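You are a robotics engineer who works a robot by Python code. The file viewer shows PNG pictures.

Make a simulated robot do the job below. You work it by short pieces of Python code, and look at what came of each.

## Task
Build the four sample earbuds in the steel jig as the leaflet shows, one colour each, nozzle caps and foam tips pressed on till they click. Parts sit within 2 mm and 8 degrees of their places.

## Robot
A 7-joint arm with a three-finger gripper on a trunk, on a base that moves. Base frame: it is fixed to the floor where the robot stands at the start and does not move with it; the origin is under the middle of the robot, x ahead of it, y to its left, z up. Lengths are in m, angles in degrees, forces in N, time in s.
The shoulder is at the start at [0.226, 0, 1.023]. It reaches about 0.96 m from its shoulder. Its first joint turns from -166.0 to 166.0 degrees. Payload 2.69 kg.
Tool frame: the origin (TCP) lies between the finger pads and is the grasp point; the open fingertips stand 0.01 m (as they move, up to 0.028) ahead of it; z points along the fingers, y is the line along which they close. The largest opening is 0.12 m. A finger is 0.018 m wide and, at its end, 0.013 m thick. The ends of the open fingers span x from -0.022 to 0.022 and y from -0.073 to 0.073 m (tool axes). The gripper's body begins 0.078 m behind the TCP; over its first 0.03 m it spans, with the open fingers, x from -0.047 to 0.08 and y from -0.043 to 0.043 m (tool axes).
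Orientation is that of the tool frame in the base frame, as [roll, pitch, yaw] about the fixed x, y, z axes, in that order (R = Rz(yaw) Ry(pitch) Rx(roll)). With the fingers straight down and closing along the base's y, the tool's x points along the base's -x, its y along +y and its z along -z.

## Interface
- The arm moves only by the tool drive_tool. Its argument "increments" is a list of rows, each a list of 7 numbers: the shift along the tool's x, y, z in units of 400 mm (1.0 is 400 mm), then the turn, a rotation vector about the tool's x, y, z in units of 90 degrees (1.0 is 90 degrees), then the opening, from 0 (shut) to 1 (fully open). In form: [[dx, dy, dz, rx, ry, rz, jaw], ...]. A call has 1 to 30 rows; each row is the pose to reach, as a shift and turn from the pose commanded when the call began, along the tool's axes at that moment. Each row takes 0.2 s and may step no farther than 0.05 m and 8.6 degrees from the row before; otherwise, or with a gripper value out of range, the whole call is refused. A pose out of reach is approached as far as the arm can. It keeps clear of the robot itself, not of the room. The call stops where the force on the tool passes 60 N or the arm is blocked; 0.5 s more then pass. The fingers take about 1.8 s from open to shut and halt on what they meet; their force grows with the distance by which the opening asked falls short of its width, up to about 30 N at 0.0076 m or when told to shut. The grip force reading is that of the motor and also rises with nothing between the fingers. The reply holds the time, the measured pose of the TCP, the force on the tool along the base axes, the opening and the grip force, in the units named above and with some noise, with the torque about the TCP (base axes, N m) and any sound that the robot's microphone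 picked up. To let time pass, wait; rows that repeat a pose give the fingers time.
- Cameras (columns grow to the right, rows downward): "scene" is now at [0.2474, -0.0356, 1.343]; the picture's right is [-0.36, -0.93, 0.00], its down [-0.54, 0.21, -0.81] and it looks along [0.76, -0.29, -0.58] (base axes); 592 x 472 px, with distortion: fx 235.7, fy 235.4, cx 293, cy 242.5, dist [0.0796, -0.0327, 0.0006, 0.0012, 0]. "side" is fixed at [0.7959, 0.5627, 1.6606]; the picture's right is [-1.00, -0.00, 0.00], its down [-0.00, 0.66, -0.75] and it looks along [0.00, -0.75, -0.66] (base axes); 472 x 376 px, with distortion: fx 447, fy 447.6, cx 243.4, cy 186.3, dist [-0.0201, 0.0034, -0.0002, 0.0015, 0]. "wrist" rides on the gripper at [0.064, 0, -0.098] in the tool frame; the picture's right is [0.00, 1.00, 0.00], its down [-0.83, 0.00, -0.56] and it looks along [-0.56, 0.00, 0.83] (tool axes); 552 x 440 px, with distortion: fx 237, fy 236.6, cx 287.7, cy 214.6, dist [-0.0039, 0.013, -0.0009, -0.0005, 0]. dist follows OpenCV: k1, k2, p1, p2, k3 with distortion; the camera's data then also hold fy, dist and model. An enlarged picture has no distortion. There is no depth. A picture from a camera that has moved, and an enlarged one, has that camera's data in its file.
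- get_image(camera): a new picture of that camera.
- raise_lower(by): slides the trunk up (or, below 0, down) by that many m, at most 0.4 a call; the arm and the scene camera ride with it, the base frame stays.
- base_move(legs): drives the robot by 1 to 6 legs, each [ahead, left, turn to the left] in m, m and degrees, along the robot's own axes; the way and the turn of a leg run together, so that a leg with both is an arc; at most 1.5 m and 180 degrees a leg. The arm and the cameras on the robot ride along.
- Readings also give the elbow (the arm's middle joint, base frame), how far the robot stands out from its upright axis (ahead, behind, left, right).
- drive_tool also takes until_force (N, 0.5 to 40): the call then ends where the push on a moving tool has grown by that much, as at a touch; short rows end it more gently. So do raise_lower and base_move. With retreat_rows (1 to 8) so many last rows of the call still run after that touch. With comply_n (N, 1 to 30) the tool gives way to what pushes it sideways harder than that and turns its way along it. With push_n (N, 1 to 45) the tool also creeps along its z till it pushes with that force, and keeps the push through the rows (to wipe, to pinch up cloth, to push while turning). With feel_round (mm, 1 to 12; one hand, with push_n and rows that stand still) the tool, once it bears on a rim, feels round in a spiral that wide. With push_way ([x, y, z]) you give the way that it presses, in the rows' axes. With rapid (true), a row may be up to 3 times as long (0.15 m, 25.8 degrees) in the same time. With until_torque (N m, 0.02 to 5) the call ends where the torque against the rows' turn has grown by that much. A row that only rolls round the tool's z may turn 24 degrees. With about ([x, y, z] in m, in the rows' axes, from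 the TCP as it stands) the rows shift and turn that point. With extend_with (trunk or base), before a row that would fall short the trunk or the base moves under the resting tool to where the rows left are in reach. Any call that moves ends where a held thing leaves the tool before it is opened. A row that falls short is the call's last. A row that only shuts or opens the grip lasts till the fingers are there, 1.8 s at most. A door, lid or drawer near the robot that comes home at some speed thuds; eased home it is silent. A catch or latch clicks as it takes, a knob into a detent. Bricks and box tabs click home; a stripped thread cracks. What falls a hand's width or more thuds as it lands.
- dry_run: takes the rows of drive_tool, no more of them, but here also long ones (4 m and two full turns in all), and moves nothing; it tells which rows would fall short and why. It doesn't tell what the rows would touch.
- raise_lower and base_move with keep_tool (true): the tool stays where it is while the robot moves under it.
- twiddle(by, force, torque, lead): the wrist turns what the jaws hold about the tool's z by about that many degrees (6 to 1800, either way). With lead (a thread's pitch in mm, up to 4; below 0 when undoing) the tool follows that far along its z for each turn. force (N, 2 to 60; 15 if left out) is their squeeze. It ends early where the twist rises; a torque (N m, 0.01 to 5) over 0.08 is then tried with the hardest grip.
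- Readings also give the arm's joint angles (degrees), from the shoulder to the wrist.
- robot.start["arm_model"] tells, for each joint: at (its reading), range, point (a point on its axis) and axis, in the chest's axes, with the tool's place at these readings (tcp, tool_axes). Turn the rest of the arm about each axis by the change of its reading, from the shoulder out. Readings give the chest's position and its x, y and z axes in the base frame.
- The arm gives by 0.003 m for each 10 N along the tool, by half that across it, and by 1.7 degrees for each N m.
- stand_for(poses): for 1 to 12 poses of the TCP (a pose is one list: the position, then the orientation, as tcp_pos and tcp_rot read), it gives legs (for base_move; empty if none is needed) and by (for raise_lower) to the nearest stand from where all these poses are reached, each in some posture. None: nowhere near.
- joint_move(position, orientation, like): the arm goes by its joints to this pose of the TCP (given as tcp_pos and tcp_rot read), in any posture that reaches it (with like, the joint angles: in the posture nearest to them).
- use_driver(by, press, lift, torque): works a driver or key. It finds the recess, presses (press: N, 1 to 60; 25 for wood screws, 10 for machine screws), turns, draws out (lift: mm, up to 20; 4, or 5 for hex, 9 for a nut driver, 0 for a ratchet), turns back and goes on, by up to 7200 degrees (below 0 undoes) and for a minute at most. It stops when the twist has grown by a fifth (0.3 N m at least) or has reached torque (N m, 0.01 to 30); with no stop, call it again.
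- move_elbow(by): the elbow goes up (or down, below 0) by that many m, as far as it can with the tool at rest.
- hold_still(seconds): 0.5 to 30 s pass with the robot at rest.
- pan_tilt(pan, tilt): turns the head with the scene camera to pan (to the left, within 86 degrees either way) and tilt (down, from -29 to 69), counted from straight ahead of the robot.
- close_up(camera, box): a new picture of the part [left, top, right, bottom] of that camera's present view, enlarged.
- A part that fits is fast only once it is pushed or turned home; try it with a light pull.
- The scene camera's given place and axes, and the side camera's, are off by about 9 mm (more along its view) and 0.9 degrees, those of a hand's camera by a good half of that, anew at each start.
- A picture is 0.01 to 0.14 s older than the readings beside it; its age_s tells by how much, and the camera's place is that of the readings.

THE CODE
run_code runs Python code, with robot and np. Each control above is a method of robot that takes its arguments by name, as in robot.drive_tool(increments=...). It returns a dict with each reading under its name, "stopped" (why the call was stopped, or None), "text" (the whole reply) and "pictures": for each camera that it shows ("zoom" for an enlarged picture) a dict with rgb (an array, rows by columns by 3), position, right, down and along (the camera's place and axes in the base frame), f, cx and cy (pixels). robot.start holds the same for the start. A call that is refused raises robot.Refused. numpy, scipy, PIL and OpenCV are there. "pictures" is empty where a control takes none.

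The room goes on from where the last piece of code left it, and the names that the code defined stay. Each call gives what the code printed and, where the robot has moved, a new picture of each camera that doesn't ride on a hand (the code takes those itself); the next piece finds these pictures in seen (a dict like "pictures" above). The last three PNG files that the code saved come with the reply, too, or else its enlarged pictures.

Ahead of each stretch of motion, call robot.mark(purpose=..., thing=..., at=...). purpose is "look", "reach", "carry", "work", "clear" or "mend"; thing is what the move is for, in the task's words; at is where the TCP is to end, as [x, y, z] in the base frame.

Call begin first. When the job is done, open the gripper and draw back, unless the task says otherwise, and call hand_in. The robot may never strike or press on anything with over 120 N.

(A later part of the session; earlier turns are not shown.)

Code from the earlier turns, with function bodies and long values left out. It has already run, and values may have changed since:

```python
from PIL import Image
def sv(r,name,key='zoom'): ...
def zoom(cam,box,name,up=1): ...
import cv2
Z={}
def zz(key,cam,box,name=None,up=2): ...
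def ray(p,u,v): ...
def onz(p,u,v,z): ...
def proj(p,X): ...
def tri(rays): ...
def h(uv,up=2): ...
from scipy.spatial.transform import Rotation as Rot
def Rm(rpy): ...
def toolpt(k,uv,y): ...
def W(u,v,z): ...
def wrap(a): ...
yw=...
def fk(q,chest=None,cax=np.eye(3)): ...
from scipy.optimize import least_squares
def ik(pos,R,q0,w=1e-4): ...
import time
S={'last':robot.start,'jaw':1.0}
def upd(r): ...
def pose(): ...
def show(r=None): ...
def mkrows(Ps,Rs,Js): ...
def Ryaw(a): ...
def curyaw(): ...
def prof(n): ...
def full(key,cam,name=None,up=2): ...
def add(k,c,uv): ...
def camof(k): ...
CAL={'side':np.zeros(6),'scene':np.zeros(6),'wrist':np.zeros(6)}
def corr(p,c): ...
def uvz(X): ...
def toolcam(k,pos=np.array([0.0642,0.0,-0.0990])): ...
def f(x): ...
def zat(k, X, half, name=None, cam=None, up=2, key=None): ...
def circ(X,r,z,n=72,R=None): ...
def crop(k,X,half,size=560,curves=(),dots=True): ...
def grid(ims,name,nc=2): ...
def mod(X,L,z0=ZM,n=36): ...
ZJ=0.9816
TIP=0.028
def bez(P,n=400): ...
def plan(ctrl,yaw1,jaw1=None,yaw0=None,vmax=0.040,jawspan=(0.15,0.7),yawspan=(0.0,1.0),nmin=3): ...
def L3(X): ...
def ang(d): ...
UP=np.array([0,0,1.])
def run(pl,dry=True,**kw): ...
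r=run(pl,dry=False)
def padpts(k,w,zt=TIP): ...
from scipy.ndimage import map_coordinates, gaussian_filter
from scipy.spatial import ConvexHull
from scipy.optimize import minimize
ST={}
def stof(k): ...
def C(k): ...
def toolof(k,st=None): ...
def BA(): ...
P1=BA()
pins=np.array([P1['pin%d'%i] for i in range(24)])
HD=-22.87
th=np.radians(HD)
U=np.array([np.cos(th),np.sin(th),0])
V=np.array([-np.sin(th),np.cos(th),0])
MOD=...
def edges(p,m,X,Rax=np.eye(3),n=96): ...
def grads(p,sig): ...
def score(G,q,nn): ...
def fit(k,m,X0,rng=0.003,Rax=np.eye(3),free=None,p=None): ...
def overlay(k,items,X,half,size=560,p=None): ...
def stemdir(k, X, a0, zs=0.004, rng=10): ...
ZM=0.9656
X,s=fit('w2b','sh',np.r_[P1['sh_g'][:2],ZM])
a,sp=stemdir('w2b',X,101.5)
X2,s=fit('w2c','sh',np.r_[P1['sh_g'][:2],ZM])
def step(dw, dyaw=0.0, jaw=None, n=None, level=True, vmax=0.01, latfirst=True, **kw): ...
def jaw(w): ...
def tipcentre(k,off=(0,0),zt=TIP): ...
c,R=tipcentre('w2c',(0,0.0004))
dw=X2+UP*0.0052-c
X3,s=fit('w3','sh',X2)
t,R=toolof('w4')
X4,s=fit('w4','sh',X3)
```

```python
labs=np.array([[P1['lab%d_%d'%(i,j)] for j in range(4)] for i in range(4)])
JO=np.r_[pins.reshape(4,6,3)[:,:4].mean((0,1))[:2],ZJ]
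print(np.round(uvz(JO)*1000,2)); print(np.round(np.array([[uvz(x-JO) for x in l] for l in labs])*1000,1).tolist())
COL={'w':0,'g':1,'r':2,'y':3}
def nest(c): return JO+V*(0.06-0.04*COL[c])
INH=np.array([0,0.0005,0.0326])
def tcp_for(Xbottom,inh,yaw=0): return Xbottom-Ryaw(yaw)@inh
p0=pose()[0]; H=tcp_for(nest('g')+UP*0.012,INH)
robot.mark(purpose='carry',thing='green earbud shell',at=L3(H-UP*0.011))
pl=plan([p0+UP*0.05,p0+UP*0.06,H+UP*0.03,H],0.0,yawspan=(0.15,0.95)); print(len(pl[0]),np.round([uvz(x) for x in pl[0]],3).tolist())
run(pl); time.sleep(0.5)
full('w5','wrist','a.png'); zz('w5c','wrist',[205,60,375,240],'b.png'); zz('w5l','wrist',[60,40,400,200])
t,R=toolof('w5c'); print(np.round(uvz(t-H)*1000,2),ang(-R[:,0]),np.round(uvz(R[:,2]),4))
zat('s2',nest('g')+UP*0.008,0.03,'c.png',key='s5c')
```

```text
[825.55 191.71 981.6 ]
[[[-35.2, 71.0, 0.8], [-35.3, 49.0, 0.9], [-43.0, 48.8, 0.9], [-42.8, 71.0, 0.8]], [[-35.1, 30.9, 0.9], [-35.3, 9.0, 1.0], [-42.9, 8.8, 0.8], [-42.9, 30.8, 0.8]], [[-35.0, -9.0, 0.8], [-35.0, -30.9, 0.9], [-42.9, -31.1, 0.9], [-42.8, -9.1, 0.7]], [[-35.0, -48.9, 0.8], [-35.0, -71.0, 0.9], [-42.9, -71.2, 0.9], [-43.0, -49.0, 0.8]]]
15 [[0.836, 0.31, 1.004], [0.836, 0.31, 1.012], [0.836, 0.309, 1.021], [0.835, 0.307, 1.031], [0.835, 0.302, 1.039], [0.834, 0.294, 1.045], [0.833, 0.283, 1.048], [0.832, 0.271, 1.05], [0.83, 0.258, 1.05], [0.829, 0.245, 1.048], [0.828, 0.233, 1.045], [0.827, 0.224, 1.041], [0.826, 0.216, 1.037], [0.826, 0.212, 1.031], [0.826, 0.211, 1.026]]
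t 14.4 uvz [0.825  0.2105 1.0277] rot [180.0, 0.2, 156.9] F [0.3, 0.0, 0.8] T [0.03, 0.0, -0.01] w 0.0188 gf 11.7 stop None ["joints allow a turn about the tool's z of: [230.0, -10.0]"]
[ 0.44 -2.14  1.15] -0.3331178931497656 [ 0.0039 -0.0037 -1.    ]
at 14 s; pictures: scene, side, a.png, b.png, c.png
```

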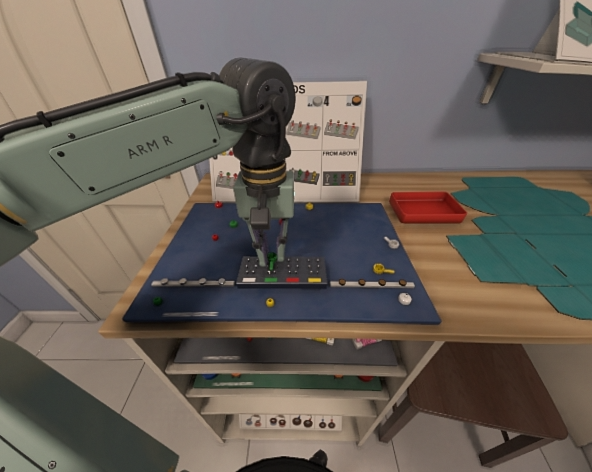

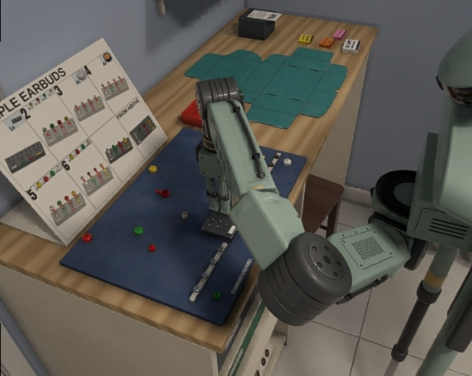

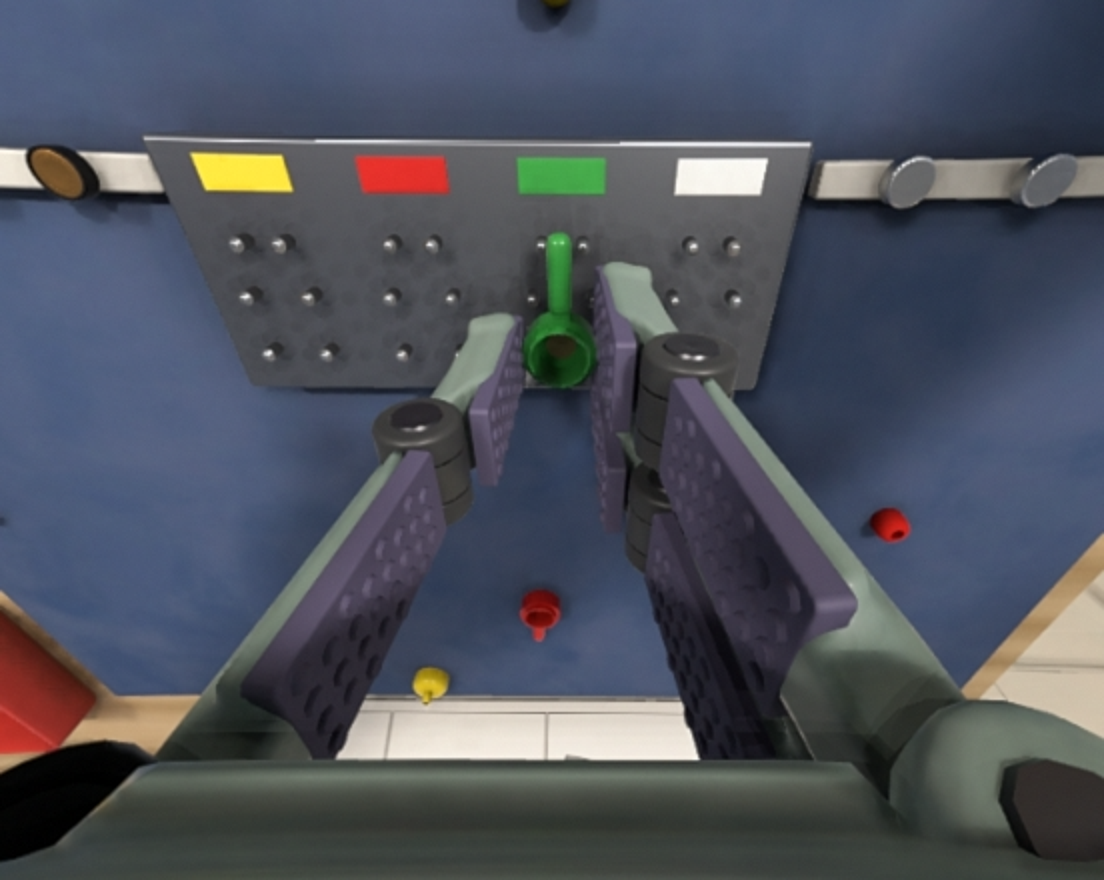

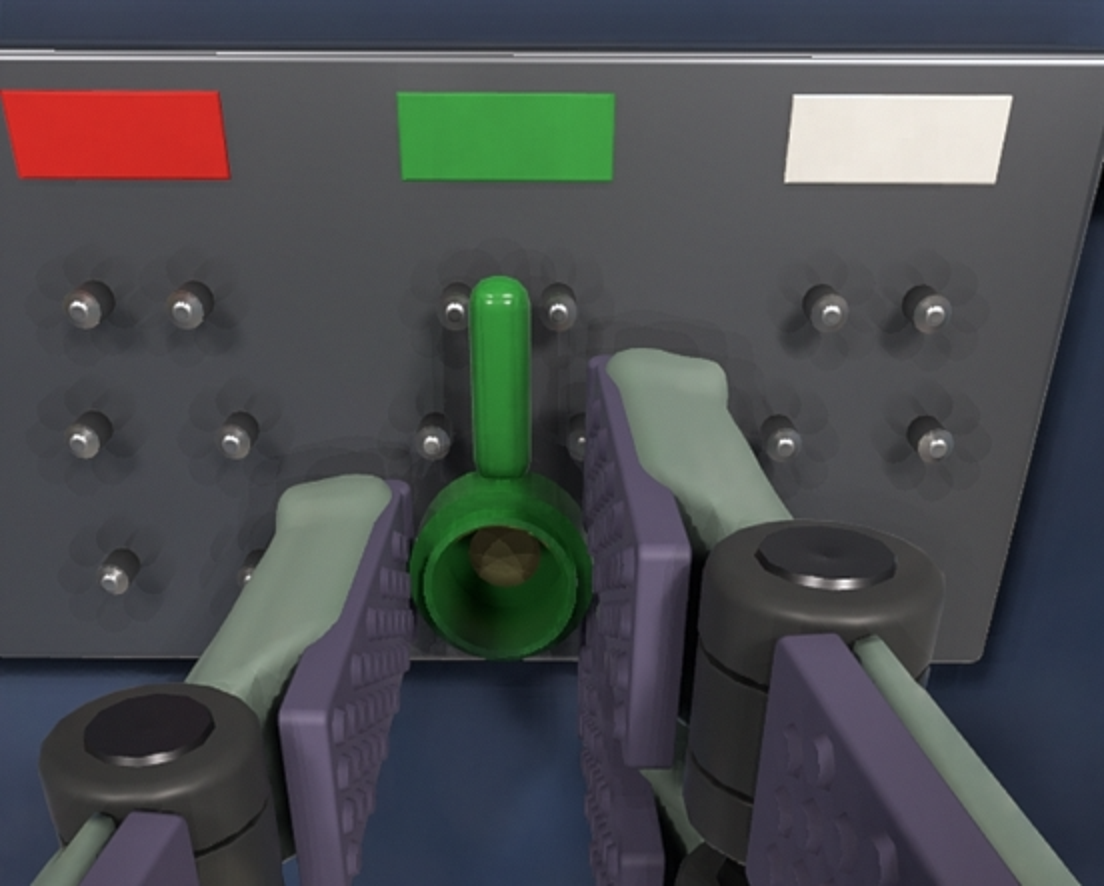

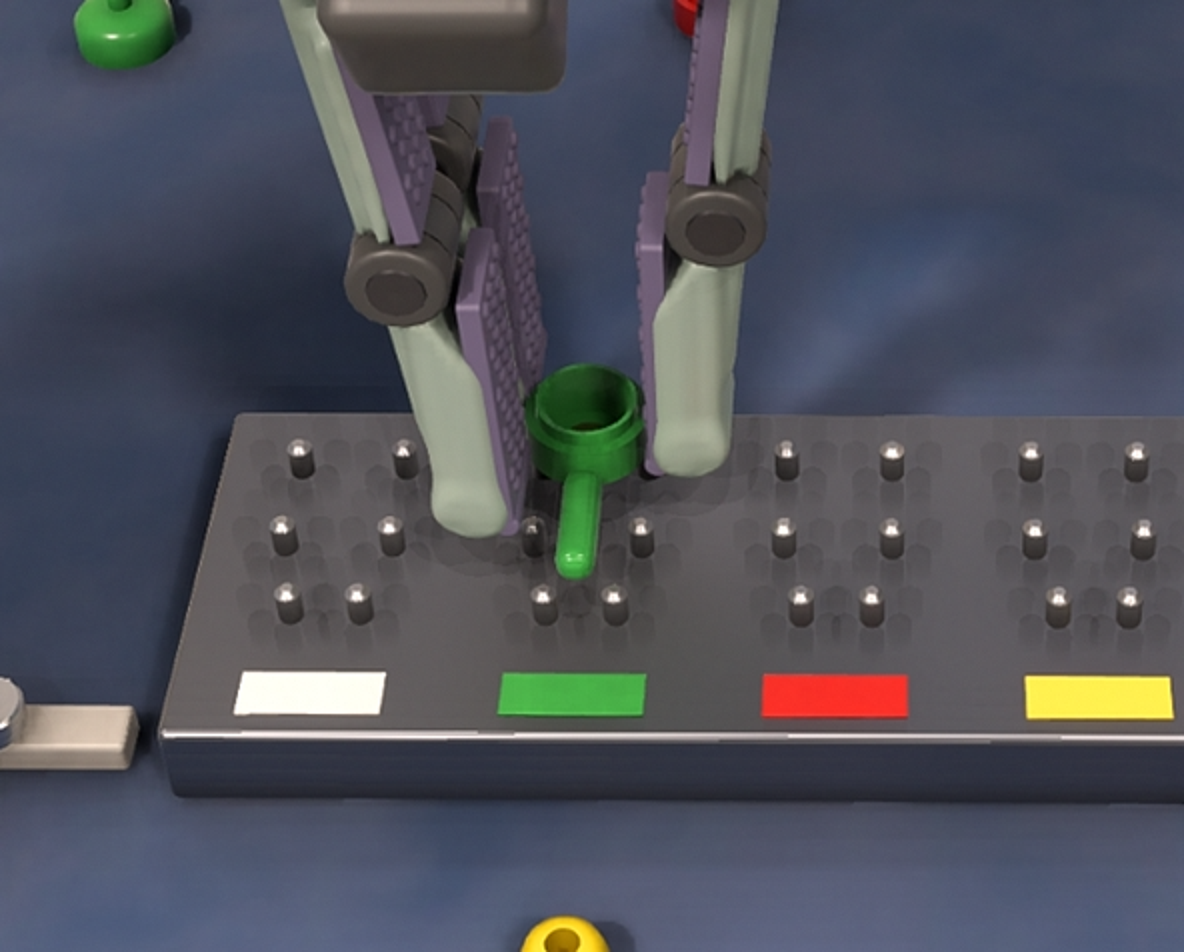

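```python
ZL=0.0007
def jig(u,v,z): return JO+np.multiply.outer(np.asarray(u)/1000,U)+np.multiply.outer(np.asarray(v)/1000,V)+np.multiply.outer(np.asarray(z)/1000,UP)
def tojig(X): return np.round(uvz(X-JO)*1000,2)
def labelpts():
    A=[];B=[]
    for vc in (60,20,-20,-60):
        for v in np.linspace(-9.5,9.5,12):
            for u,s in ((-35,1),(-43,-1)): A.append((u,vc+v)); B.append((u+s,vc+v))
        for u in np.linspace(-41.7,-36.3,6):
            for v,s in ((11,1),(-11,-1)): A.append((u,vc+v)); B.append((u,vc+v+s))
    A=np.array(A);B=np.array(B); z=np.full(len(A),ZL*1000)
    return jig(A[:,0],A[:,1],z),jig(B[:,0],B[:,1],z)
def labelfit(ks,verbose=True):
    ks=[ks] if isinstance(ks,str) else ks
    A,B=labelpts(); cam=camof(ks[0]); st=ST.get(stof(ks[0]),np.zeros(6)).copy()
    for it,rng in enumerate((3.0,1.2,0.6)):
        data=[]
        for k in ks:
            p=corr(corr(Z[k],st),CAL[cam]); im=gaussian_filter(p['rgb'].astype(float),(0.6,0.6,0)); Hh,Ww=im.shape[:2]
            a=proj(p,A); b=proj(p,B); ts=np.linspace(-rng-.8,rng+.8,81)
            for i in range(len(A)):
                q=a[i]+ts[:,None]*(b[i]-a[i])
                if q[:,0].min()<1 or q[:,1].min()<1 or q[:,0].max()>Ww-2 or q[:,1].max()>Hh-2: continue
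                c=np.stack([map_coordinates(im[...,j],[q[:,1],q[:,0]],order=1) for j in range(3)],1)
                ci,co=c[:6].mean(0),c[-6:].mean(0); d=ci-co
                if np.linalg.norm(d)<45 or np.ptp(co)>40 or ci.max()<co.max()+15: continue
                fr=(c-co)@d/(d@d); j=np.where((fr[:-1]>=.5)&(fr[1:]<.5))[0]
                if len(j)!=1: continue
                j=j[0]; tt=ts[j]+(ts[1]-ts[0])*(fr[j]-.5)/(fr[j]-fr[j+1])
                data.append((k,i,a[i]+tt*(b[i]-a[i]),np.linalg.norm(b[i]-a[i])))
        def f(x):
            res=[]
            for k in ks:
                D=[d for d in data if d[0]==k]
                if not D: continue
                p=corr(corr(Z[k],x[:6]),CAL[cam]); I=[d[1] for d in D]; q=np.array([d[2] for d in D])
                ii=A[I]; nn=(B[I]-A[I])*1000; tg=np.cross(nn,UP)
                a=proj(p,ii+nn*x[6]); t2=proj(p,ii+nn*x[6]+tg*0.001)-a; n2=np.stack([t2[:,1],-t2[:,0]],1); n2/=np.linalg.norm(n2,axis=1)[:,None]
                res.append(((q-a)*n2).sum(1)/np.array([d[3] for d in D])/0.15)
            return np.concatenate(res+[x[:6]/[.001,.001,.001,.001,.001,.001]*2])
        s=least_squares(f,np.r_[st,0],x_scale=0.001,loss='soft_l1'); st=s.x[:6]
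    for k in ks: ST[stof(k)]=st
    if verbose: print('labelfit',ks,len(data),'rms mm',round(0.15*np.sqrt(np.mean(s.fun[:-6]**2)),3),np.round(st[:3]*1000,2),np.round(np.degrees(st[3:]),2),'grow',round(s.x[6]*1000,2))
    return st
labelfit(['w5l','w5c']); labelfit('s5c')
PINS=np.vstack([jig([8.65,8.65,-8.65,-8.65,-23,-23],vc+np.array([8.65,-8.65,8.65,-8.65,5.5,-5.5]),np.full(6,6.0)) for vc in (60,20,-20,-60)])
MOD['sh']=dict(s=[(9,0.7),(9.85,2),(9.85,9.3),(8,12)],c=[(7,12)],top=12)
t,R=toolof('w5c'); Xg=t+R@INH
Xa,s=fit('w5c','sh',Xg); Xb,s=fit('s5c','sh',Xg); print(tojig(Xg),tojig(Xa),tojig(Xb))
def tri2(k1,X1,k2,X2,zz_=0.010):
    rs=[]
    for k,X in ((k1,X1),(k2,X2)):
        o=C(k)['position']; d=X+UP*zz_-o; rs.append((o,d/np.linalg.norm(d)))
    X,e=tri(rs); return X-UP*zz_,e[0]
Xt,e=tri2('w5c',Xa,'s5c',Xb); print('tri',tojig(Xt),e)
a,sp=stemdir('w5c',Xa,180,rng=6); print(a,ang(R[:,0]))
grid([overlay('w5c',[('sh',Xa),PINS,sp,labelpts()[0]],nest('g')-U*0.012,0.045,size=600),overlay('s5c',[('sh',Xb),PINS,sp,labelpts()[0]],nest('g')-U*0.012,0.045,size=600)],'a.png')
```

```text
labelfit ['w5l', 'w5c'] 246 rms mm 0.029 [ 1.97 -0.08 -0.73] [ 0.    0.03 -0.13] grow 0.01
labelfit ['s5c'] 141 rms mm 0.055 [-0.01  0.18  0.2 ] [-0.01  0.   -0.  ] grow 0.07
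[ 0.09 19.74 13.71] [ 0.02 19.49 13.71] [-0.21 19.44 13.71]
tri [ 0.21 19.49 13.31] 1.435912854224046e-05
179.59999999999968 179.7937047656745
at 14 s; pictures: a.png
```

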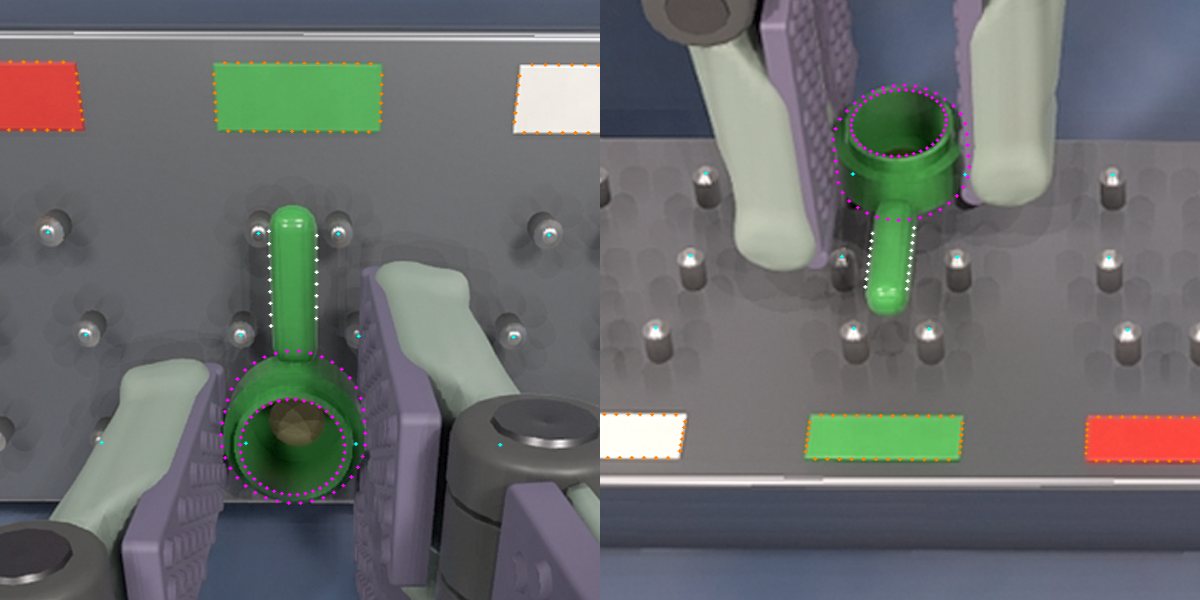

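```python
cur=(Xa+Xt)/2; dw=nest('g')+UP*0.0015-cur; print(np.round(uvz(dw)*1000,2))
step(dw,dyaw=0.3,vmax=0.004,until_force=2.5); time.sleep(0.4)
def look(tag,X,box=[195,40,385,240]):
    zz('w'+tag,'wrist',box); zz('wl'+tag,'wrist',[40,20,420,200]); zat('s2',X,0.03,key='s'+tag)
    labelfit(['wl'+tag,'w'+tag]); labelfit('s'+tag)
look('6',nest('g')+UP*0.005)
t,R=toolof('w6'); Xg=t+R@INH
Xa,s=fit('w6','sh',Xg,rng=0.0015); Xb,s=fit('s6','sh',Xg,rng=0.0015); Xt,e=tri2('w6',Xa,'s6',Xb); print(tojig(Xg),tojig(Xa),tojig(Xb),tojig(Xt))
grid([overlay('w6',[('sh',Xa),PINS],nest('g')-U*0.008,0.028,size=600),overlay('s6',[('sh',Xb),PINS],nest('g')-U*0.008,0.028,size=600)],'a.png')
```

```text
[ -0.11   0.51 -12.01]
t 15.9 uvz [0.827  0.2121 1.0165] rot [-180.0, 0.2, 157.4] F [0.2, 0.6, 0.1] T [0.01, 0.0, 0.02] w 0.0188 gf 11.7 stop stopped in row 4: the force on the tool changed by as much as was asked; the commanded pose now lies on the row's line, as far along as the tool got ["joints allow a turn about the tool's z of: [230.0, -10.0]", "stopped in row 4: the force on the tool changed by as much as was asked; the commanded pose now lies on the row's line, as far along as the tool got"]
labelfit ['wl6', 'w6'] 249 rms mm 0.029 [ 0.37  1.04 -0.54] [-0.    0.01 -0.01] grow 0.01
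labelfit ['s6'] 144 rms mm 0.062 [0.03 0.08 0.13] [-0.01  0.   -0.  ] grow 0.07
[ 0.03 20.62  2.98] [-1.000e-02  2.021e+01  2.980e+00] [-0.32 20.34  2.98] [ 0.13 20.3   2.58]
at 16 s; pictures: scene, side, a.png
```

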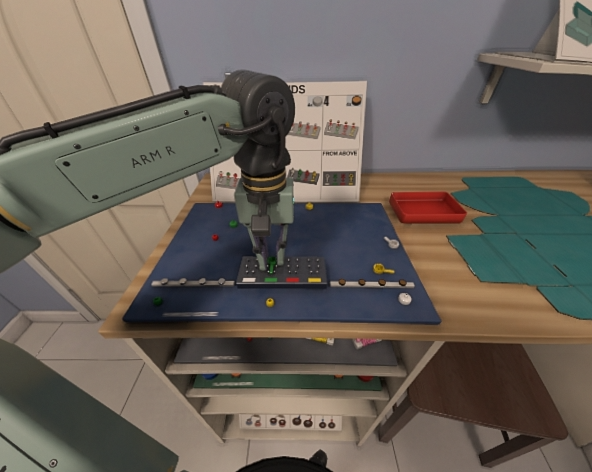

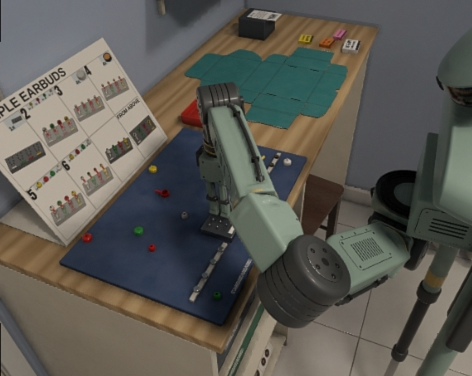

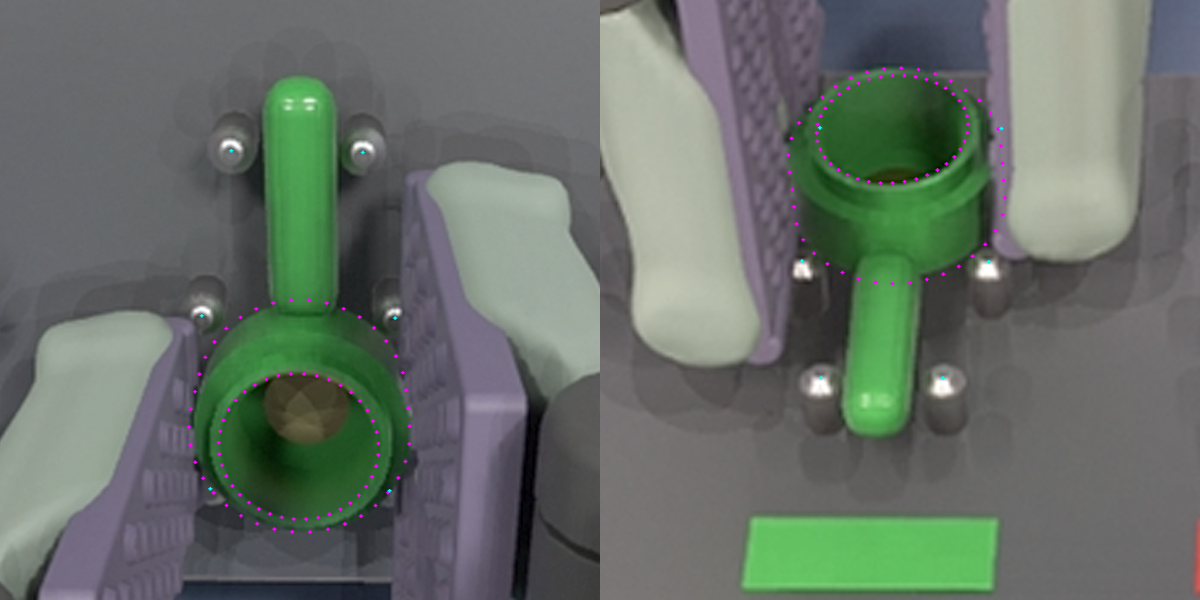

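```python
step(-UP*0.0015-V*0.0002,n=2,until_force=4); 
robot.mark(purpose='clear',thing='green earbud shell',at=L3(pose()[0]+UP*0.02))
jaw(0.027); time.sleep(0.4)
look('7',nest('g')+UP*0.005)
Xa,s=fit('w7','sh',nest('g'),rng=0.0015); Xb,s=fit('s7','sh',nest('g'),rng=0.0015); Xt,e=tri2('w7',Xa,'s7',Xb); print(tojig(Xa),tojig(Xb),tojig(Xt))
t,R=toolof('w7'); print('tip',tojig(t+R@[0,0,TIP]))
grid([overlay('w7',[('sh',Xa),PINS],nest('g')-U*0.008,0.028,size=600),overlay('s7',[('sh',Xb),PINS],nest('g')-U*0.008,0.028,size=600)],'a.png')
```

```text
t 17.1 uvz [0.8268 0.2121 1.0165] rot [-180.0, 0.3, 157.3] F [-0.4, -0.3, 0.2] T [-0.02, 0.0, -0.01] w 0.0188 gf 11.8 stop stopped in row 2: the force on the tool changed by as much as was asked; the commanded pose now lies on the row's line, as far along as the tool got ["joints allow a turn about the tool's z of: [230.0, -10.0]", "stopped in row 2: the force on the tool changed by as much as was asked; the commanded pose now lies on the row's line, as far along as the tool got"]
t 17.7 uvz [0.8268 0.2121 1.0165] rot [-180.0, 0.3, 157.3] F [0.9, 0.2, -1.0] T [-0.03, 0.02, 0.02] w 0.0273 gf 0.0 stop None ['mean force: [0.2, 0.03, -0.01]', "joints allow a turn about the tool's z of: [230.0, -10.0]"]
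labelfit ['wl7', 'w7'] 249 rms mm 0.03 [ 0.39  1.04 -0.49] [-0.    0.01 -0.01] grow 0.01
labelfit ['s7'] 144 rms mm 0.06 [0.02 0.12 0.2 ] [-0.01  0.   -0.  ] grow 0.07
[-0.05 19.97  0.  ] [-0.35 19.91  0.  ] [ 0.19 19.97 -0.54]
tip [-0.24 20.12  7.55]
at 18 s; pictures: scene, side, a.png
```

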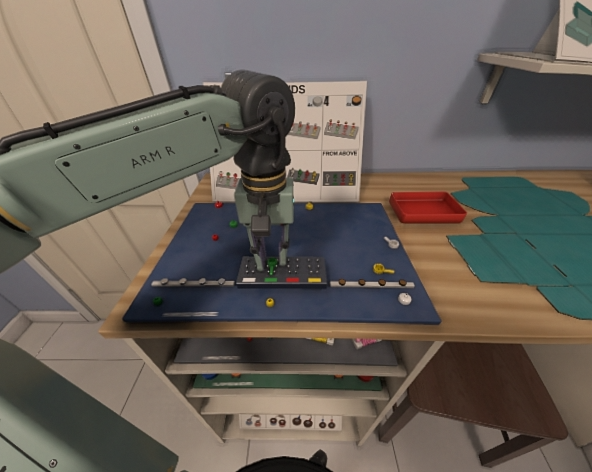

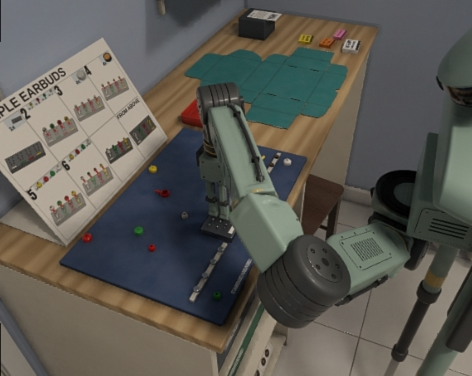

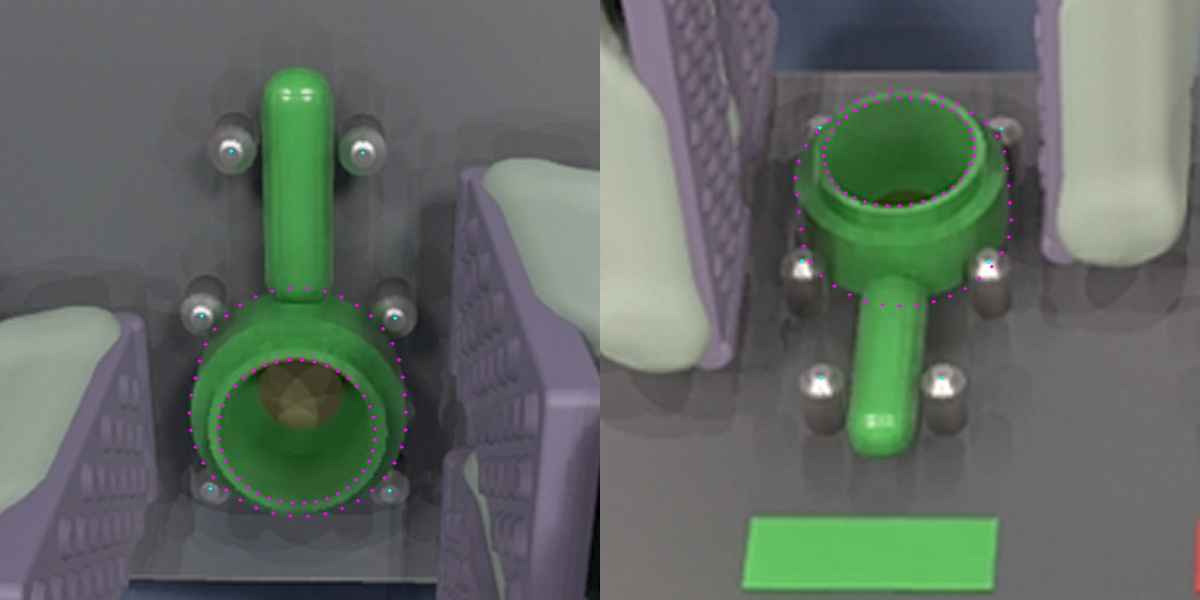

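```python
# models are referred to these bottoms; tops as triangulated
MOD['sh']=dict(s=[(9,1.2),(9.85,2.5),(9.85,9.3),(8,12)],c=[(7,12)],top=12)
ZB={'sh':0.9656,'cap':0.9814-0.0158,'tip':0.9765-0.011,'bat':0.9773-0.0048,'drv':0.9769-0.0045}
def kind(n): return n.split('_')[0].rstrip('0123')
LM={}
ims=[]
for n in ['sh_y','sh_w','sh_r','cap_w','cap_y','cap_g','cap_r','tip_y','tip_g','tip_r','tip_w','bat0','bat1','bat2','bat3','drv0','drv1','drv2','drv3']:
    X0=np.r_[P1[n][:2],ZB[kind(n)]]
    if n in('sh_r','tip_w','cap_g'): k='s1f'
    else: k='m_'+n; zat('s2',X0,0.02,key=k)
    X,s=fit(k,kind(n),X0,rng=0.0015); LM[n]=X; print(n,tojig(X),np.round(uvz(X-X0)*1000,2)[:2],round(s,2))
    ims.append(overlay(k,[(kind(n),X)],X+UP*0.005,0.015 if kind(n) in('sh','cap') else 0.011,size=250))
grid(ims,'a.png',5)
```

```text
sh_y [-4.0000e-02 -1.8689e+02 -1.6000e+01] [-0.13  0.08] 8.11
sh_w [  72.86 -237.35  -16.  ] [ 0.28 -0.15] 7.73
sh_r [153.96   7.32 -16.  ] [0.46 0.31] 6.71
cap_w [ -67.35 -214.03  -16.  ] [-0.01 -0.12] 7.32
cap_y [227.98 -60.35 -16.  ] [-0.37 -0.1 ] 6.82
cap_g [147.29 129.35 -16.  ] [0.27 0.13] 4.72
cap_r [235.79 187.76 -16.  ] [0.34 0.02] 6.64
tip_y [-79.74  18.27 -16.1 ] [-0.05 -0.15] 8.31
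tip_g [-76.4  212.39 -16.1 ] [-0.   -0.09] 5.61
tip_r [ 94.67 159.95 -16.1 ] [-0.02 -0.06] 7.65
tip_w [ 78.21  52.21 -16.1 ] [-0.04  0.19] 7.8
bat0 [-36.99 216.84  -9.1 ] [-0.1   0.17] 5.43
bat1 [-37.06 183.15  -9.1 ] [-0.05  0.14] 6.19
bat2 [-37.13 146.97  -9.1 ] [-0.16 -0.17] 6.56
bat3 [-37.39 111.78  -9.1 ] [-0.14 -0.2 ] 6.45
drv0 [ -37.17 -110.96   -9.2 ] [-0.12 -0.09] 8.94
drv1 [ -37.13 -146.93   -9.2 ] [-0.03 -0.1 ] 8.99
drv2 [ -37.22 -182.89   -9.2 ] [-0.19 -0.16] 8.7
drv3 [ -37.21 -218.72   -9.2 ] [-0.23 -0.08] 8.68
at 18 s; pictures: a.png
```

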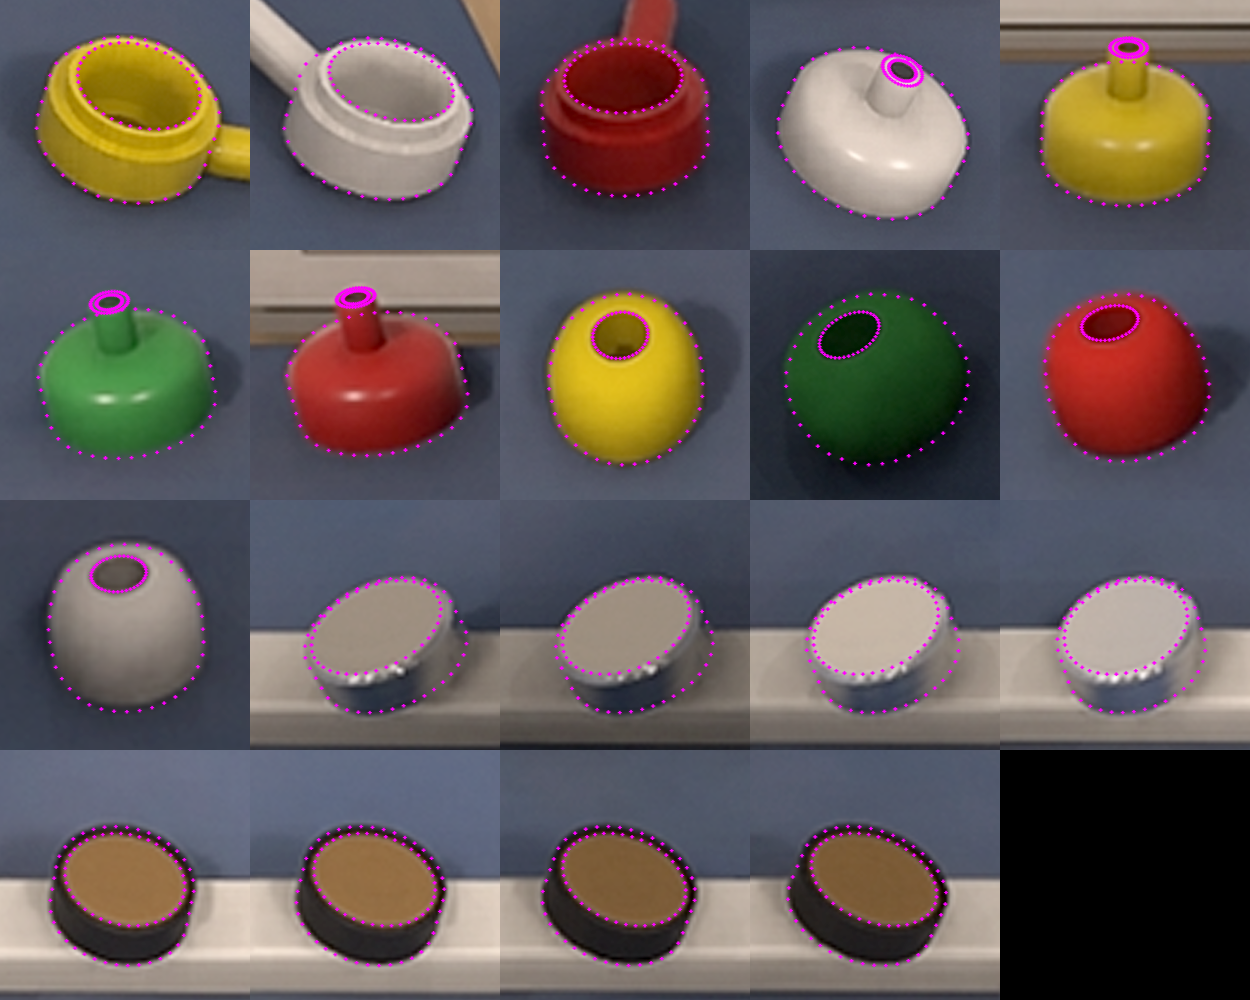

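```python
from matplotlib.path import Path as MPath
def blocked(uv,w,pad=6):
    s=(0.030-w)*2000
    L=np.array([(440,315),(505,312),(508,390),(478,484),(445,520),(415,545),(332,760),(140,760),(340,450),(338,400),(405,390)],float); R_=np.array([(618,262),(680,262),(712,330),(780,338),(780,400),(1000,700),(1104,700),(1104,760),(700,760),(648,560),(625,530),(606,420)],float)
    L[:,0]+=s*np.clip((760-L[:,1])/350,0,1); R_[:,0]-=s*np.clip((760-R_[:,1])/350,0,1)
    uv=np.atleast_2d(uv)*2; b=(uv[:,1]>750)|(uv[:,1]<4)|(uv[:,0]<4)|(uv[:,0]>1100)
    for P in (L,R_): b|=MPath(P).contains_points(uv,radius=pad)|MPath(P).contains_points(uv,radius=-pad)
    return b.any()
CNT=[10]
def register(must=None,maxn=6,verbose=True):
    CNT[0]+=1; tag='r%d'%CNT[0]; p=full(tag,'wrist'); w=S['last']['grip_width']; pc=C(tag); cands=[]
    for n,X in LM.items():
        d=np.linalg.norm(X-pc['position'])
        if (X-pc['position'])@pc['along']<0.05 or d>0.30: continue
        q,_=edges(pc,MOD[kind(n)],X,n=16)
        if n==must or not blocked(q,w): cands.append((0 if n==must else d,n))
    cands=[n for _,n in sorted(cands)[:maxn]]; obs=[]
    for n in cands:
        k=tag+n; zat(tag,LM[n]+UP*0.005,0.034 if n==must and kind(n)=='sh' else 0.016,key=k)
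        X,s=fit(k,kind(n),LM[n],rng=0.003); top=UP*MOD[kind(n)]['top']/1000*0.8
        obs.append((n,k,proj(C(k),X+top)[0],LM[n]+top,s))
    def f(x):
        res=[]
        for n,k,uv,X,s in obs:
            p=corr(corr(Z[k],x),CAL['wrist']); res.append((proj(p,X)[0]-uv)/p['f']*((X-p['position'])@p['along'])/0.00015)
        return np.concatenate(res+[x/[.0012,.0012,.0012,.0007,.0007,.0007]])
    s=least_squares(f,np.zeros(6),x_scale=0.001,loss='soft_l1')
    ST[stof(tag)]=s.x
    for o in obs: ST[stof(o[1])]=s.x
    t,R=toolof(tag); traw=toolof(tag,np.zeros(6))[0]
    if verbose: print('register',[(o[0],round(o[4],1)) for o in obs],'res mm',np.round(s.fun[:-6]*0.15,2),'shift uvz',np.round(uvz(t-traw)*1000,2),'vs reading',np.round(uvz(t-pose()[0])*1000,2),'rot',np.round(np.degrees(s.x[3:]),2))
    return tag
def hop(H,yaw,jaw1=None,up0=0.045,up1=0.03,**kw):
    p0=pose()[0]; zt=max(p0[2]+up0,H[2]+up1)
    ctrl=[np.r_[p0[:2],p0[2]+0.8*(zt-p0[2])],np.r_[p0[:2],zt],np.r_[H[:2],zt],H]
    kw.setdefault('yawspan',(0.15,0.95)); kw.setdefault('jawspan',(0.25,0.7))
    pl=plan(ctrl,yaw,jaw1,**kw)
    if len(pl[0])>30: pl=plan(ctrl,yaw,jaw1,**{**kw,'yawspan':(0.12,1.0),'vmax':0.048})
    r=run(pl); time.sleep(0.5); return r
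STEM={c:ang(P1['st_'+c]-P1['sh_'+c]) for c in 'ryw'}; print(STEM)
X=LM['sh_y']; yw=STEM['y']+180
robot.mark(purpose='reach',thing='yellow earbud shell',at=L3(X+UP*0.034))
r=hop(X+UP*(0.012+0.014+TIP),yw); print(r['joint angles'])
tag=register('sh_y'); k=tag+'sh_y'
X,s=fit(k,'sh',LM['sh_y'],rng=0.001); a,sp=stemdir(k,X,STEM['y']); t,R=toolof(k); print(np.round(R.T@(X-t)*1000,2),a,ang(R[:,0]))
Image.fromarray(Z[tag]['rgb']).resize((828,660),Image.BICUBIC).save('a.png')
grid([overlay(k,[('sh',X),sp],X+UP*.006,0.034)],'b.png',1)
```

```text
Traceback (most recent call last):
  File "code31", line 2, in <module>
    from matplotlib.path import Path as MPath
ModuleNotFoundError: No module named 'matplotlib'
at 18 s; pictures: none, as the robot has not moved
```

```python
def blocked(uv,w,pad=4):
    s=(0.030-w)*2000
    L=np.array([(440,315),(505,312),(508,390),(478,484),(445,520),(415,545),(332,760),(140,760),(340,450),(338,400),(405,390)],float); R_=np.array([(618,262),(680,262),(712,330),(780,338),(780,400),(1000,700),(1104,700),(1104,760),(700,760),(648,560),(625,530),(606,420)],float)
    L[:,0]+=s*np.clip((760-L[:,1])/350,0,1); R_[:,0]-=s*np.clip((760-R_[:,1])/350,0,1)
    uv=np.atleast_2d(uv)*2; b=((uv[:,1]>750)|(uv[:,1]<4)|(uv[:,0]<4)|(uv[:,0]>1100)).any()
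    for P in (L,R_): b=b or any(cv2.pointPolygonTest(P.astype(np.float32),(float(a),float(c)),True)>-pad for a,c in uv)
    return b
CNT=[10]
def register(must=None,maxn=6,verbose=True):
    CNT[0]+=1; tag='r%d'%CNT[0]; p=full(tag,'wrist'); w=S['last']['grip_width']; pc=C(tag); cands=[]
    for n,X in LM.items():
        d=np.linalg.norm(X-pc['position'])
        if (X-pc['position'])@pc['along']<0.05 or d>0.30: continue
        q,_=edges(pc,MOD[kind(n)],X,n=16)
        if n==must or not blocked(q,w): cands.append((0 if n==must else d,n))
    cands=[n for _,n in sorted(cands)[:maxn]]; obs=[]
    for n in cands:
        k=tag+n; zat(tag,LM[n]+UP*0.005,0.034 if n==must and kind(n)=='sh' else 0.016,key=k)
        X,s=fit(k,kind(n),LM[n],rng=0.003); top=UP*MOD[kind(n)]['top']/1000*0.8
        obs.append((n,k,proj(C(k),X+top)[0],LM[n]+top,s))
    def f(x):
        res=[]
        for n,k,uv,X,s in obs:
            p=corr(corr(Z[k],x),CAL['wrist']); res.append((proj(p,X)[0]-uv)/p['f']*((X-p['position'])@p['along'])/0.00015)
        return np.concatenate(res+[x/[.0012,.0012,.0012,.0007,.0007,.0007]])
    s=least_squares(f,np.zeros(6),x_scale=0.001,loss='soft_l1')
    ST[stof(tag)]=s.x
    for o in obs: ST[stof(o[1])]=s.x
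    t,R=toolof(tag); traw=toolof(tag,np.zeros(6))[0]
    if verbose: print('register',[(o[0],round(float(o[4]),1)) for o in obs],'res mm',np.round(s.fun[:-6]*0.15,2),'shift uvz',np.round(uvz(t-traw)*1000,2),'vs reading',np.round(uvz(t-pose()[0])*1000,2),'rot',np.round(np.degrees(s.x[3:]),2))
    return tag
def hop(H,yaw,jaw1=None,up0=0.045,up1=0.03,**kw):
    p0=pose()[0]; zt=max(p0[2]+up0,H[2]+up1)
    ctrl=[np.r_[p0[:2],p0[2]+0.8*(zt-p0[2])],np.r_[p0[:2],zt],np.r_[H[:2],zt],H]
    kw.setdefault('yawspan',(0.15,0.95)); kw.setdefault('jawspan',(0.25,0.7))
    pl=plan(ctrl,yaw,jaw1,**kw)
    if len(pl[0])>30: pl=plan(ctrl,yaw,jaw1,**{**kw,'yawspan':(0.12,1.0),'vmax':0.048})
    r=run(pl); time.sleep(0.5); return r
np.set_printoptions(suppress=True,linewidth=200)
STEM={c:ang(P1['st_'+c]-P1['sh_'+c]) for c in 'ryw'}; print(STEM)
X=LM['sh_y']; yw=STEM['y']+180
robot.mark(purpose='reach',thing='yellow earbud shell',at=L3(X+UP*0.034))
r=hop(X+UP*(0.012+0.014+TIP),yw); print(r['joint angles'])
tag=register('sh_y'); k=tag+'sh_y'
X,s=fit(k,'sh',LM['sh_y'],rng=0.001); a,sp=stemdir(k,X,STEM['y']); t,R=toolof(k); print(np.round(R.T@(X-t)*1000,2),a,ang(R[:,0]))
Image.fromarray(Z[tag]['rgb']).resize((828,660),Image.BICUBIC).save('a.png')
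grid([overlay(k,[('sh',X),sp],X+UP*.006,0.034)],'b.png',1)
```

```text
{'r': np.float64(-4.088555296296419), 'y': np.float64(-103.04274849137524), 'w': np.float64(24.23441663786144)}
t 21.2 uvz [0.8229 0.0037 1.0191] rot [179.7, -0.3, -125.9] F [0.1, -0.6, -0.7] T [-0.04, 0.02, 0.01] w 0.0273 gf 0.1 stop None ["joints allow a turn about the tool's z of: [330.0, -20.0]"]
[-38.9, 116.5, 69.5, 112.6, -122.7, -96.6, -156.5]
register [('sh_y', 4.9), ('drv3', 6.9), ('cap_w', 4.3), ('sh_w', 4.2)] res mm [ 0.12 -0.07  0.09  0.19 -0.11 -0.08 -0.12  0.02] shift uvz [ 0.52 -1.15  2.15] vs reading [ 0.41 -0.06  1.54] rot [ 0.   -0.01 -0.01]
[-1.92 -2.23 55.03] -102.64274849137509 -102.97791343451125
at 21 s; pictures: scene, side, a.png, b.png
```

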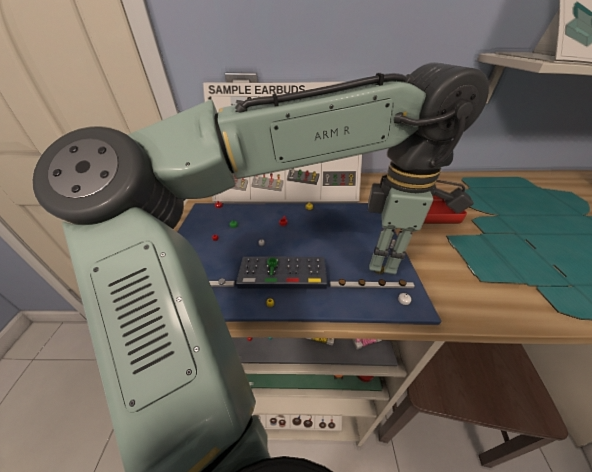

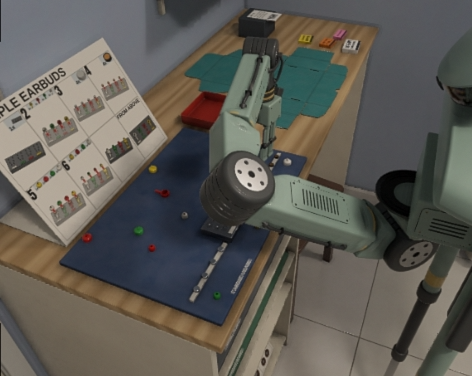

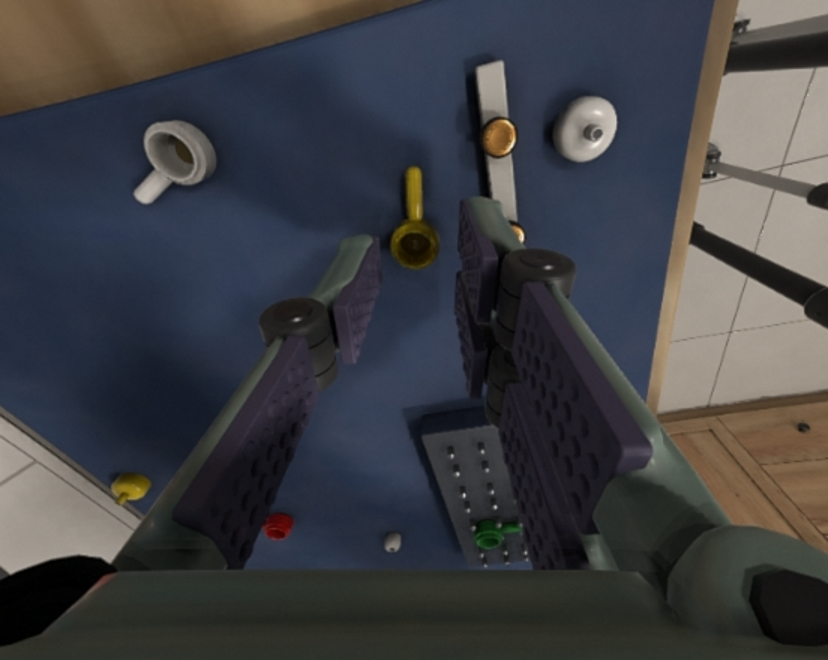

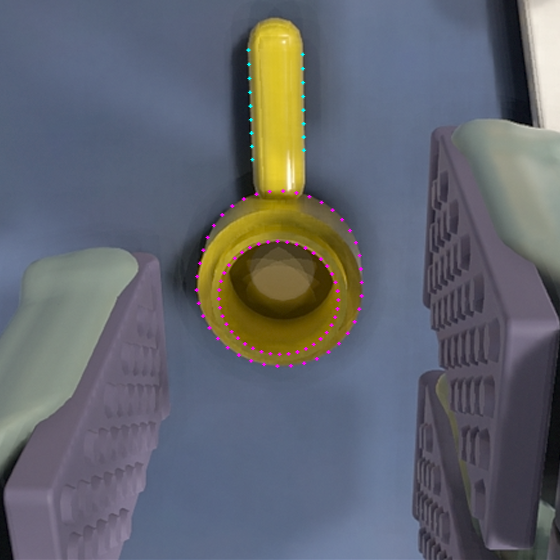

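```python
def down_and_grip(k,X,kd,hgrip,yoff,wclose,dyaw=0.,box=[215,90,345,225]):
    c,R=tipcentre(k,(0,yoff)); dw=X+UP*hgrip-c; print('descend',np.round(uvz(dw)*1000,2))
    step(dw,dyaw=dyaw,vmax=0.009); time.sleep(0.2)
    r=jaw(wclose); time.sleep(0.3); return r
r=down_and_grip(k,X,'sh',0.0061,0.0005,0.015,dyaw=wrap(a-ang(R[:,0])))
def inhand(kd,name,X,size=560):
    tag=register(None); zz(tag+'c','wrist',[215,90,345,225]); t,R=toolof(tag+'c')
    X,s=fit(tag+'c',kd,X,rng=0.0015); v=R.T@(X-t); print('in hand',np.round(v*1000,2),round(s,1))
    return v,overlay(tag+'c',[(kd,X)],X+UP*0.006,0.024,size=size)
X0=LM.pop('sh_y'); INH,im=inhand('sh','a.png',X0); grid([im],'a.png',1)
```

```text
descend [  3.01   1.14 -20.94]
t 22.1 uvz [0.8271 0.0045 0.9988] rot [179.9, -0.3, -125.8] F [-0.8, 0.4, 0.3] T [0.0, -0.01, 0.02] w 0.0273 gf 0.0 stop None ["joints allow a turn about the tool's z of: [330.0, -20.0]"]
t 23.2 uvz [0.8272 0.0045 0.9988] rot [179.9, -0.3, -125.8] F [0.4, -0.1, -0.4] T [0.0, 0.02, 0.0] w 0.0186 gf 11.6 stop None ['mean force: [0.34, -0.14, -0.01]', "joints allow a turn about the tool's z of: [330.0, -20.0]"]
register [('drv3', 5.5), ('cap_w', 4.5), ('sh_w', 4.6)] res mm [ 0.01  0.28 -0.   -0.12 -0.01 -0.03] shift uvz [0.11 0.79 0.92] vs reading [-0.34  0.75  1.23] rot [-0. -0.  0.]
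in hand [ 0.35  0.31 34.43] 5.7
at 23 s; pictures: scene, side, a.png
```

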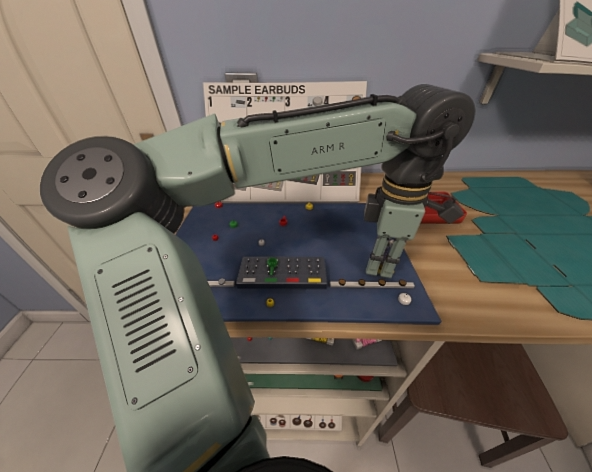

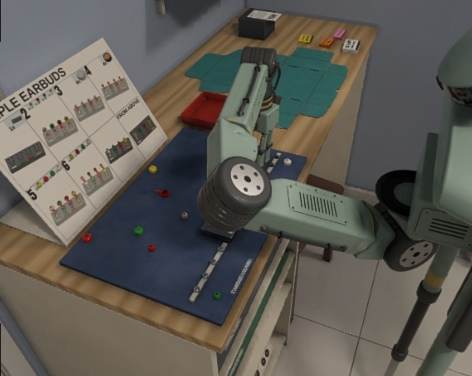

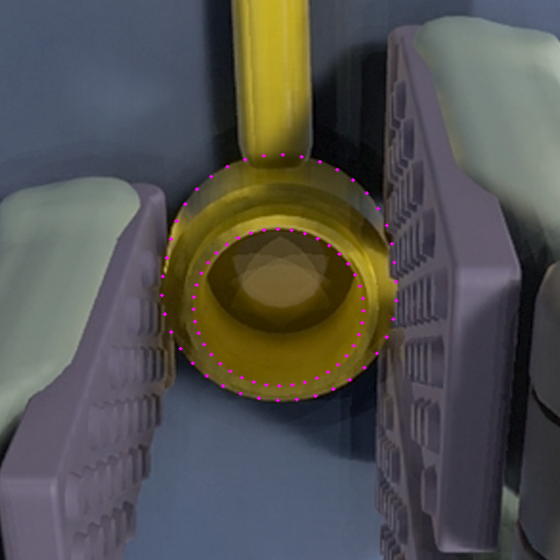

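```python
def measure(kd,c,inh,stem=None,name='a.png',half=0.032,ztri=0.010):
    CNT[0]+=1; tg=str(CNT[0]); look(tg,nest(c)+UP*0.012); t,R=toolof('w'+tg); Xg=t+R@inh
    Xa,sa=fit('w'+tg,kd,Xg,rng=0.0015); Xb,sb=fit('s'+tg,kd,Xg,rng=0.0015); Xt,e=tri2('w'+tg,Xa,'s'+tg,Xb,ztri)
    print('guess',tojig(Xg),'wrist',tojig(Xa),round(sa,1),'scene',tojig(Xb),round(sb,1),'tri',tojig(Xt),'in hand',np.round(R.T@(Xa-t)*1000,2),'tip',tojig(t+R@[0,0,TIP]),'axis',np.round(np.degrees(uvz(R[:,2])[:2]),2))
    ex=[PINS]; a=None
    if stem is not None: a,sp=stemdir('w'+tg,Xa,stem,rng=7); ex.append(sp); print('stem',round(a,1))
    grid([overlay(k+tg,[(kd,X)]+ex,Xg-U*0.006+UP*0.003,half,size=520) for k,X in (('w',Xa),('s',Xb))],name)
    return dict(tg=tg,Xa=Xa,Xb=Xb,Xt=Xt,t=t,R=R,a=a)
H=tcp_for(nest('y')+UP*0.012,INH)
robot.mark(purpose='carry',thing='yellow earbud shell',at=L3(H-UP*0.0105))
hop(H,0.0,up0=0.05)
M=measure('sh','y',INH,180)
```

```text
t 26.7 uvz [0.8235 0.1327 1.0286] rot [179.8, 0.3, 157.4] F [-0.8, 0.2, -0.4] T [0.0, 0.01, -0.02] w 0.0186 gf 11.9 stop None ["joints allow a turn about the tool's z of: [240.0, -110.0]"]
labelfit ['wl13', 'w13'] 154 rms mm 0.029 [ 2.21  0.8  -0.92] [-0.    0.    0.01] grow 0.02
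labelfit ['s13'] 102 rms mm 0.043 [-0.07  0.16  0.21] [-0.01  0.    0.01] grow 0.08
guess [ -1.26 -59.12  13.63] wrist [ -1.44 -59.15  13.63] 5.4 scene [ -1.34 -59.04  13.63] 5.8 tri [ -1.51 -59.08  13.79] in hand [ 0.53  0.28 34.43] tip [ -0.94 -59.44  20.06] axis [0.31 0.1 ]
stem 181.8
at 27 s; pictures: scene, side, a.png
```

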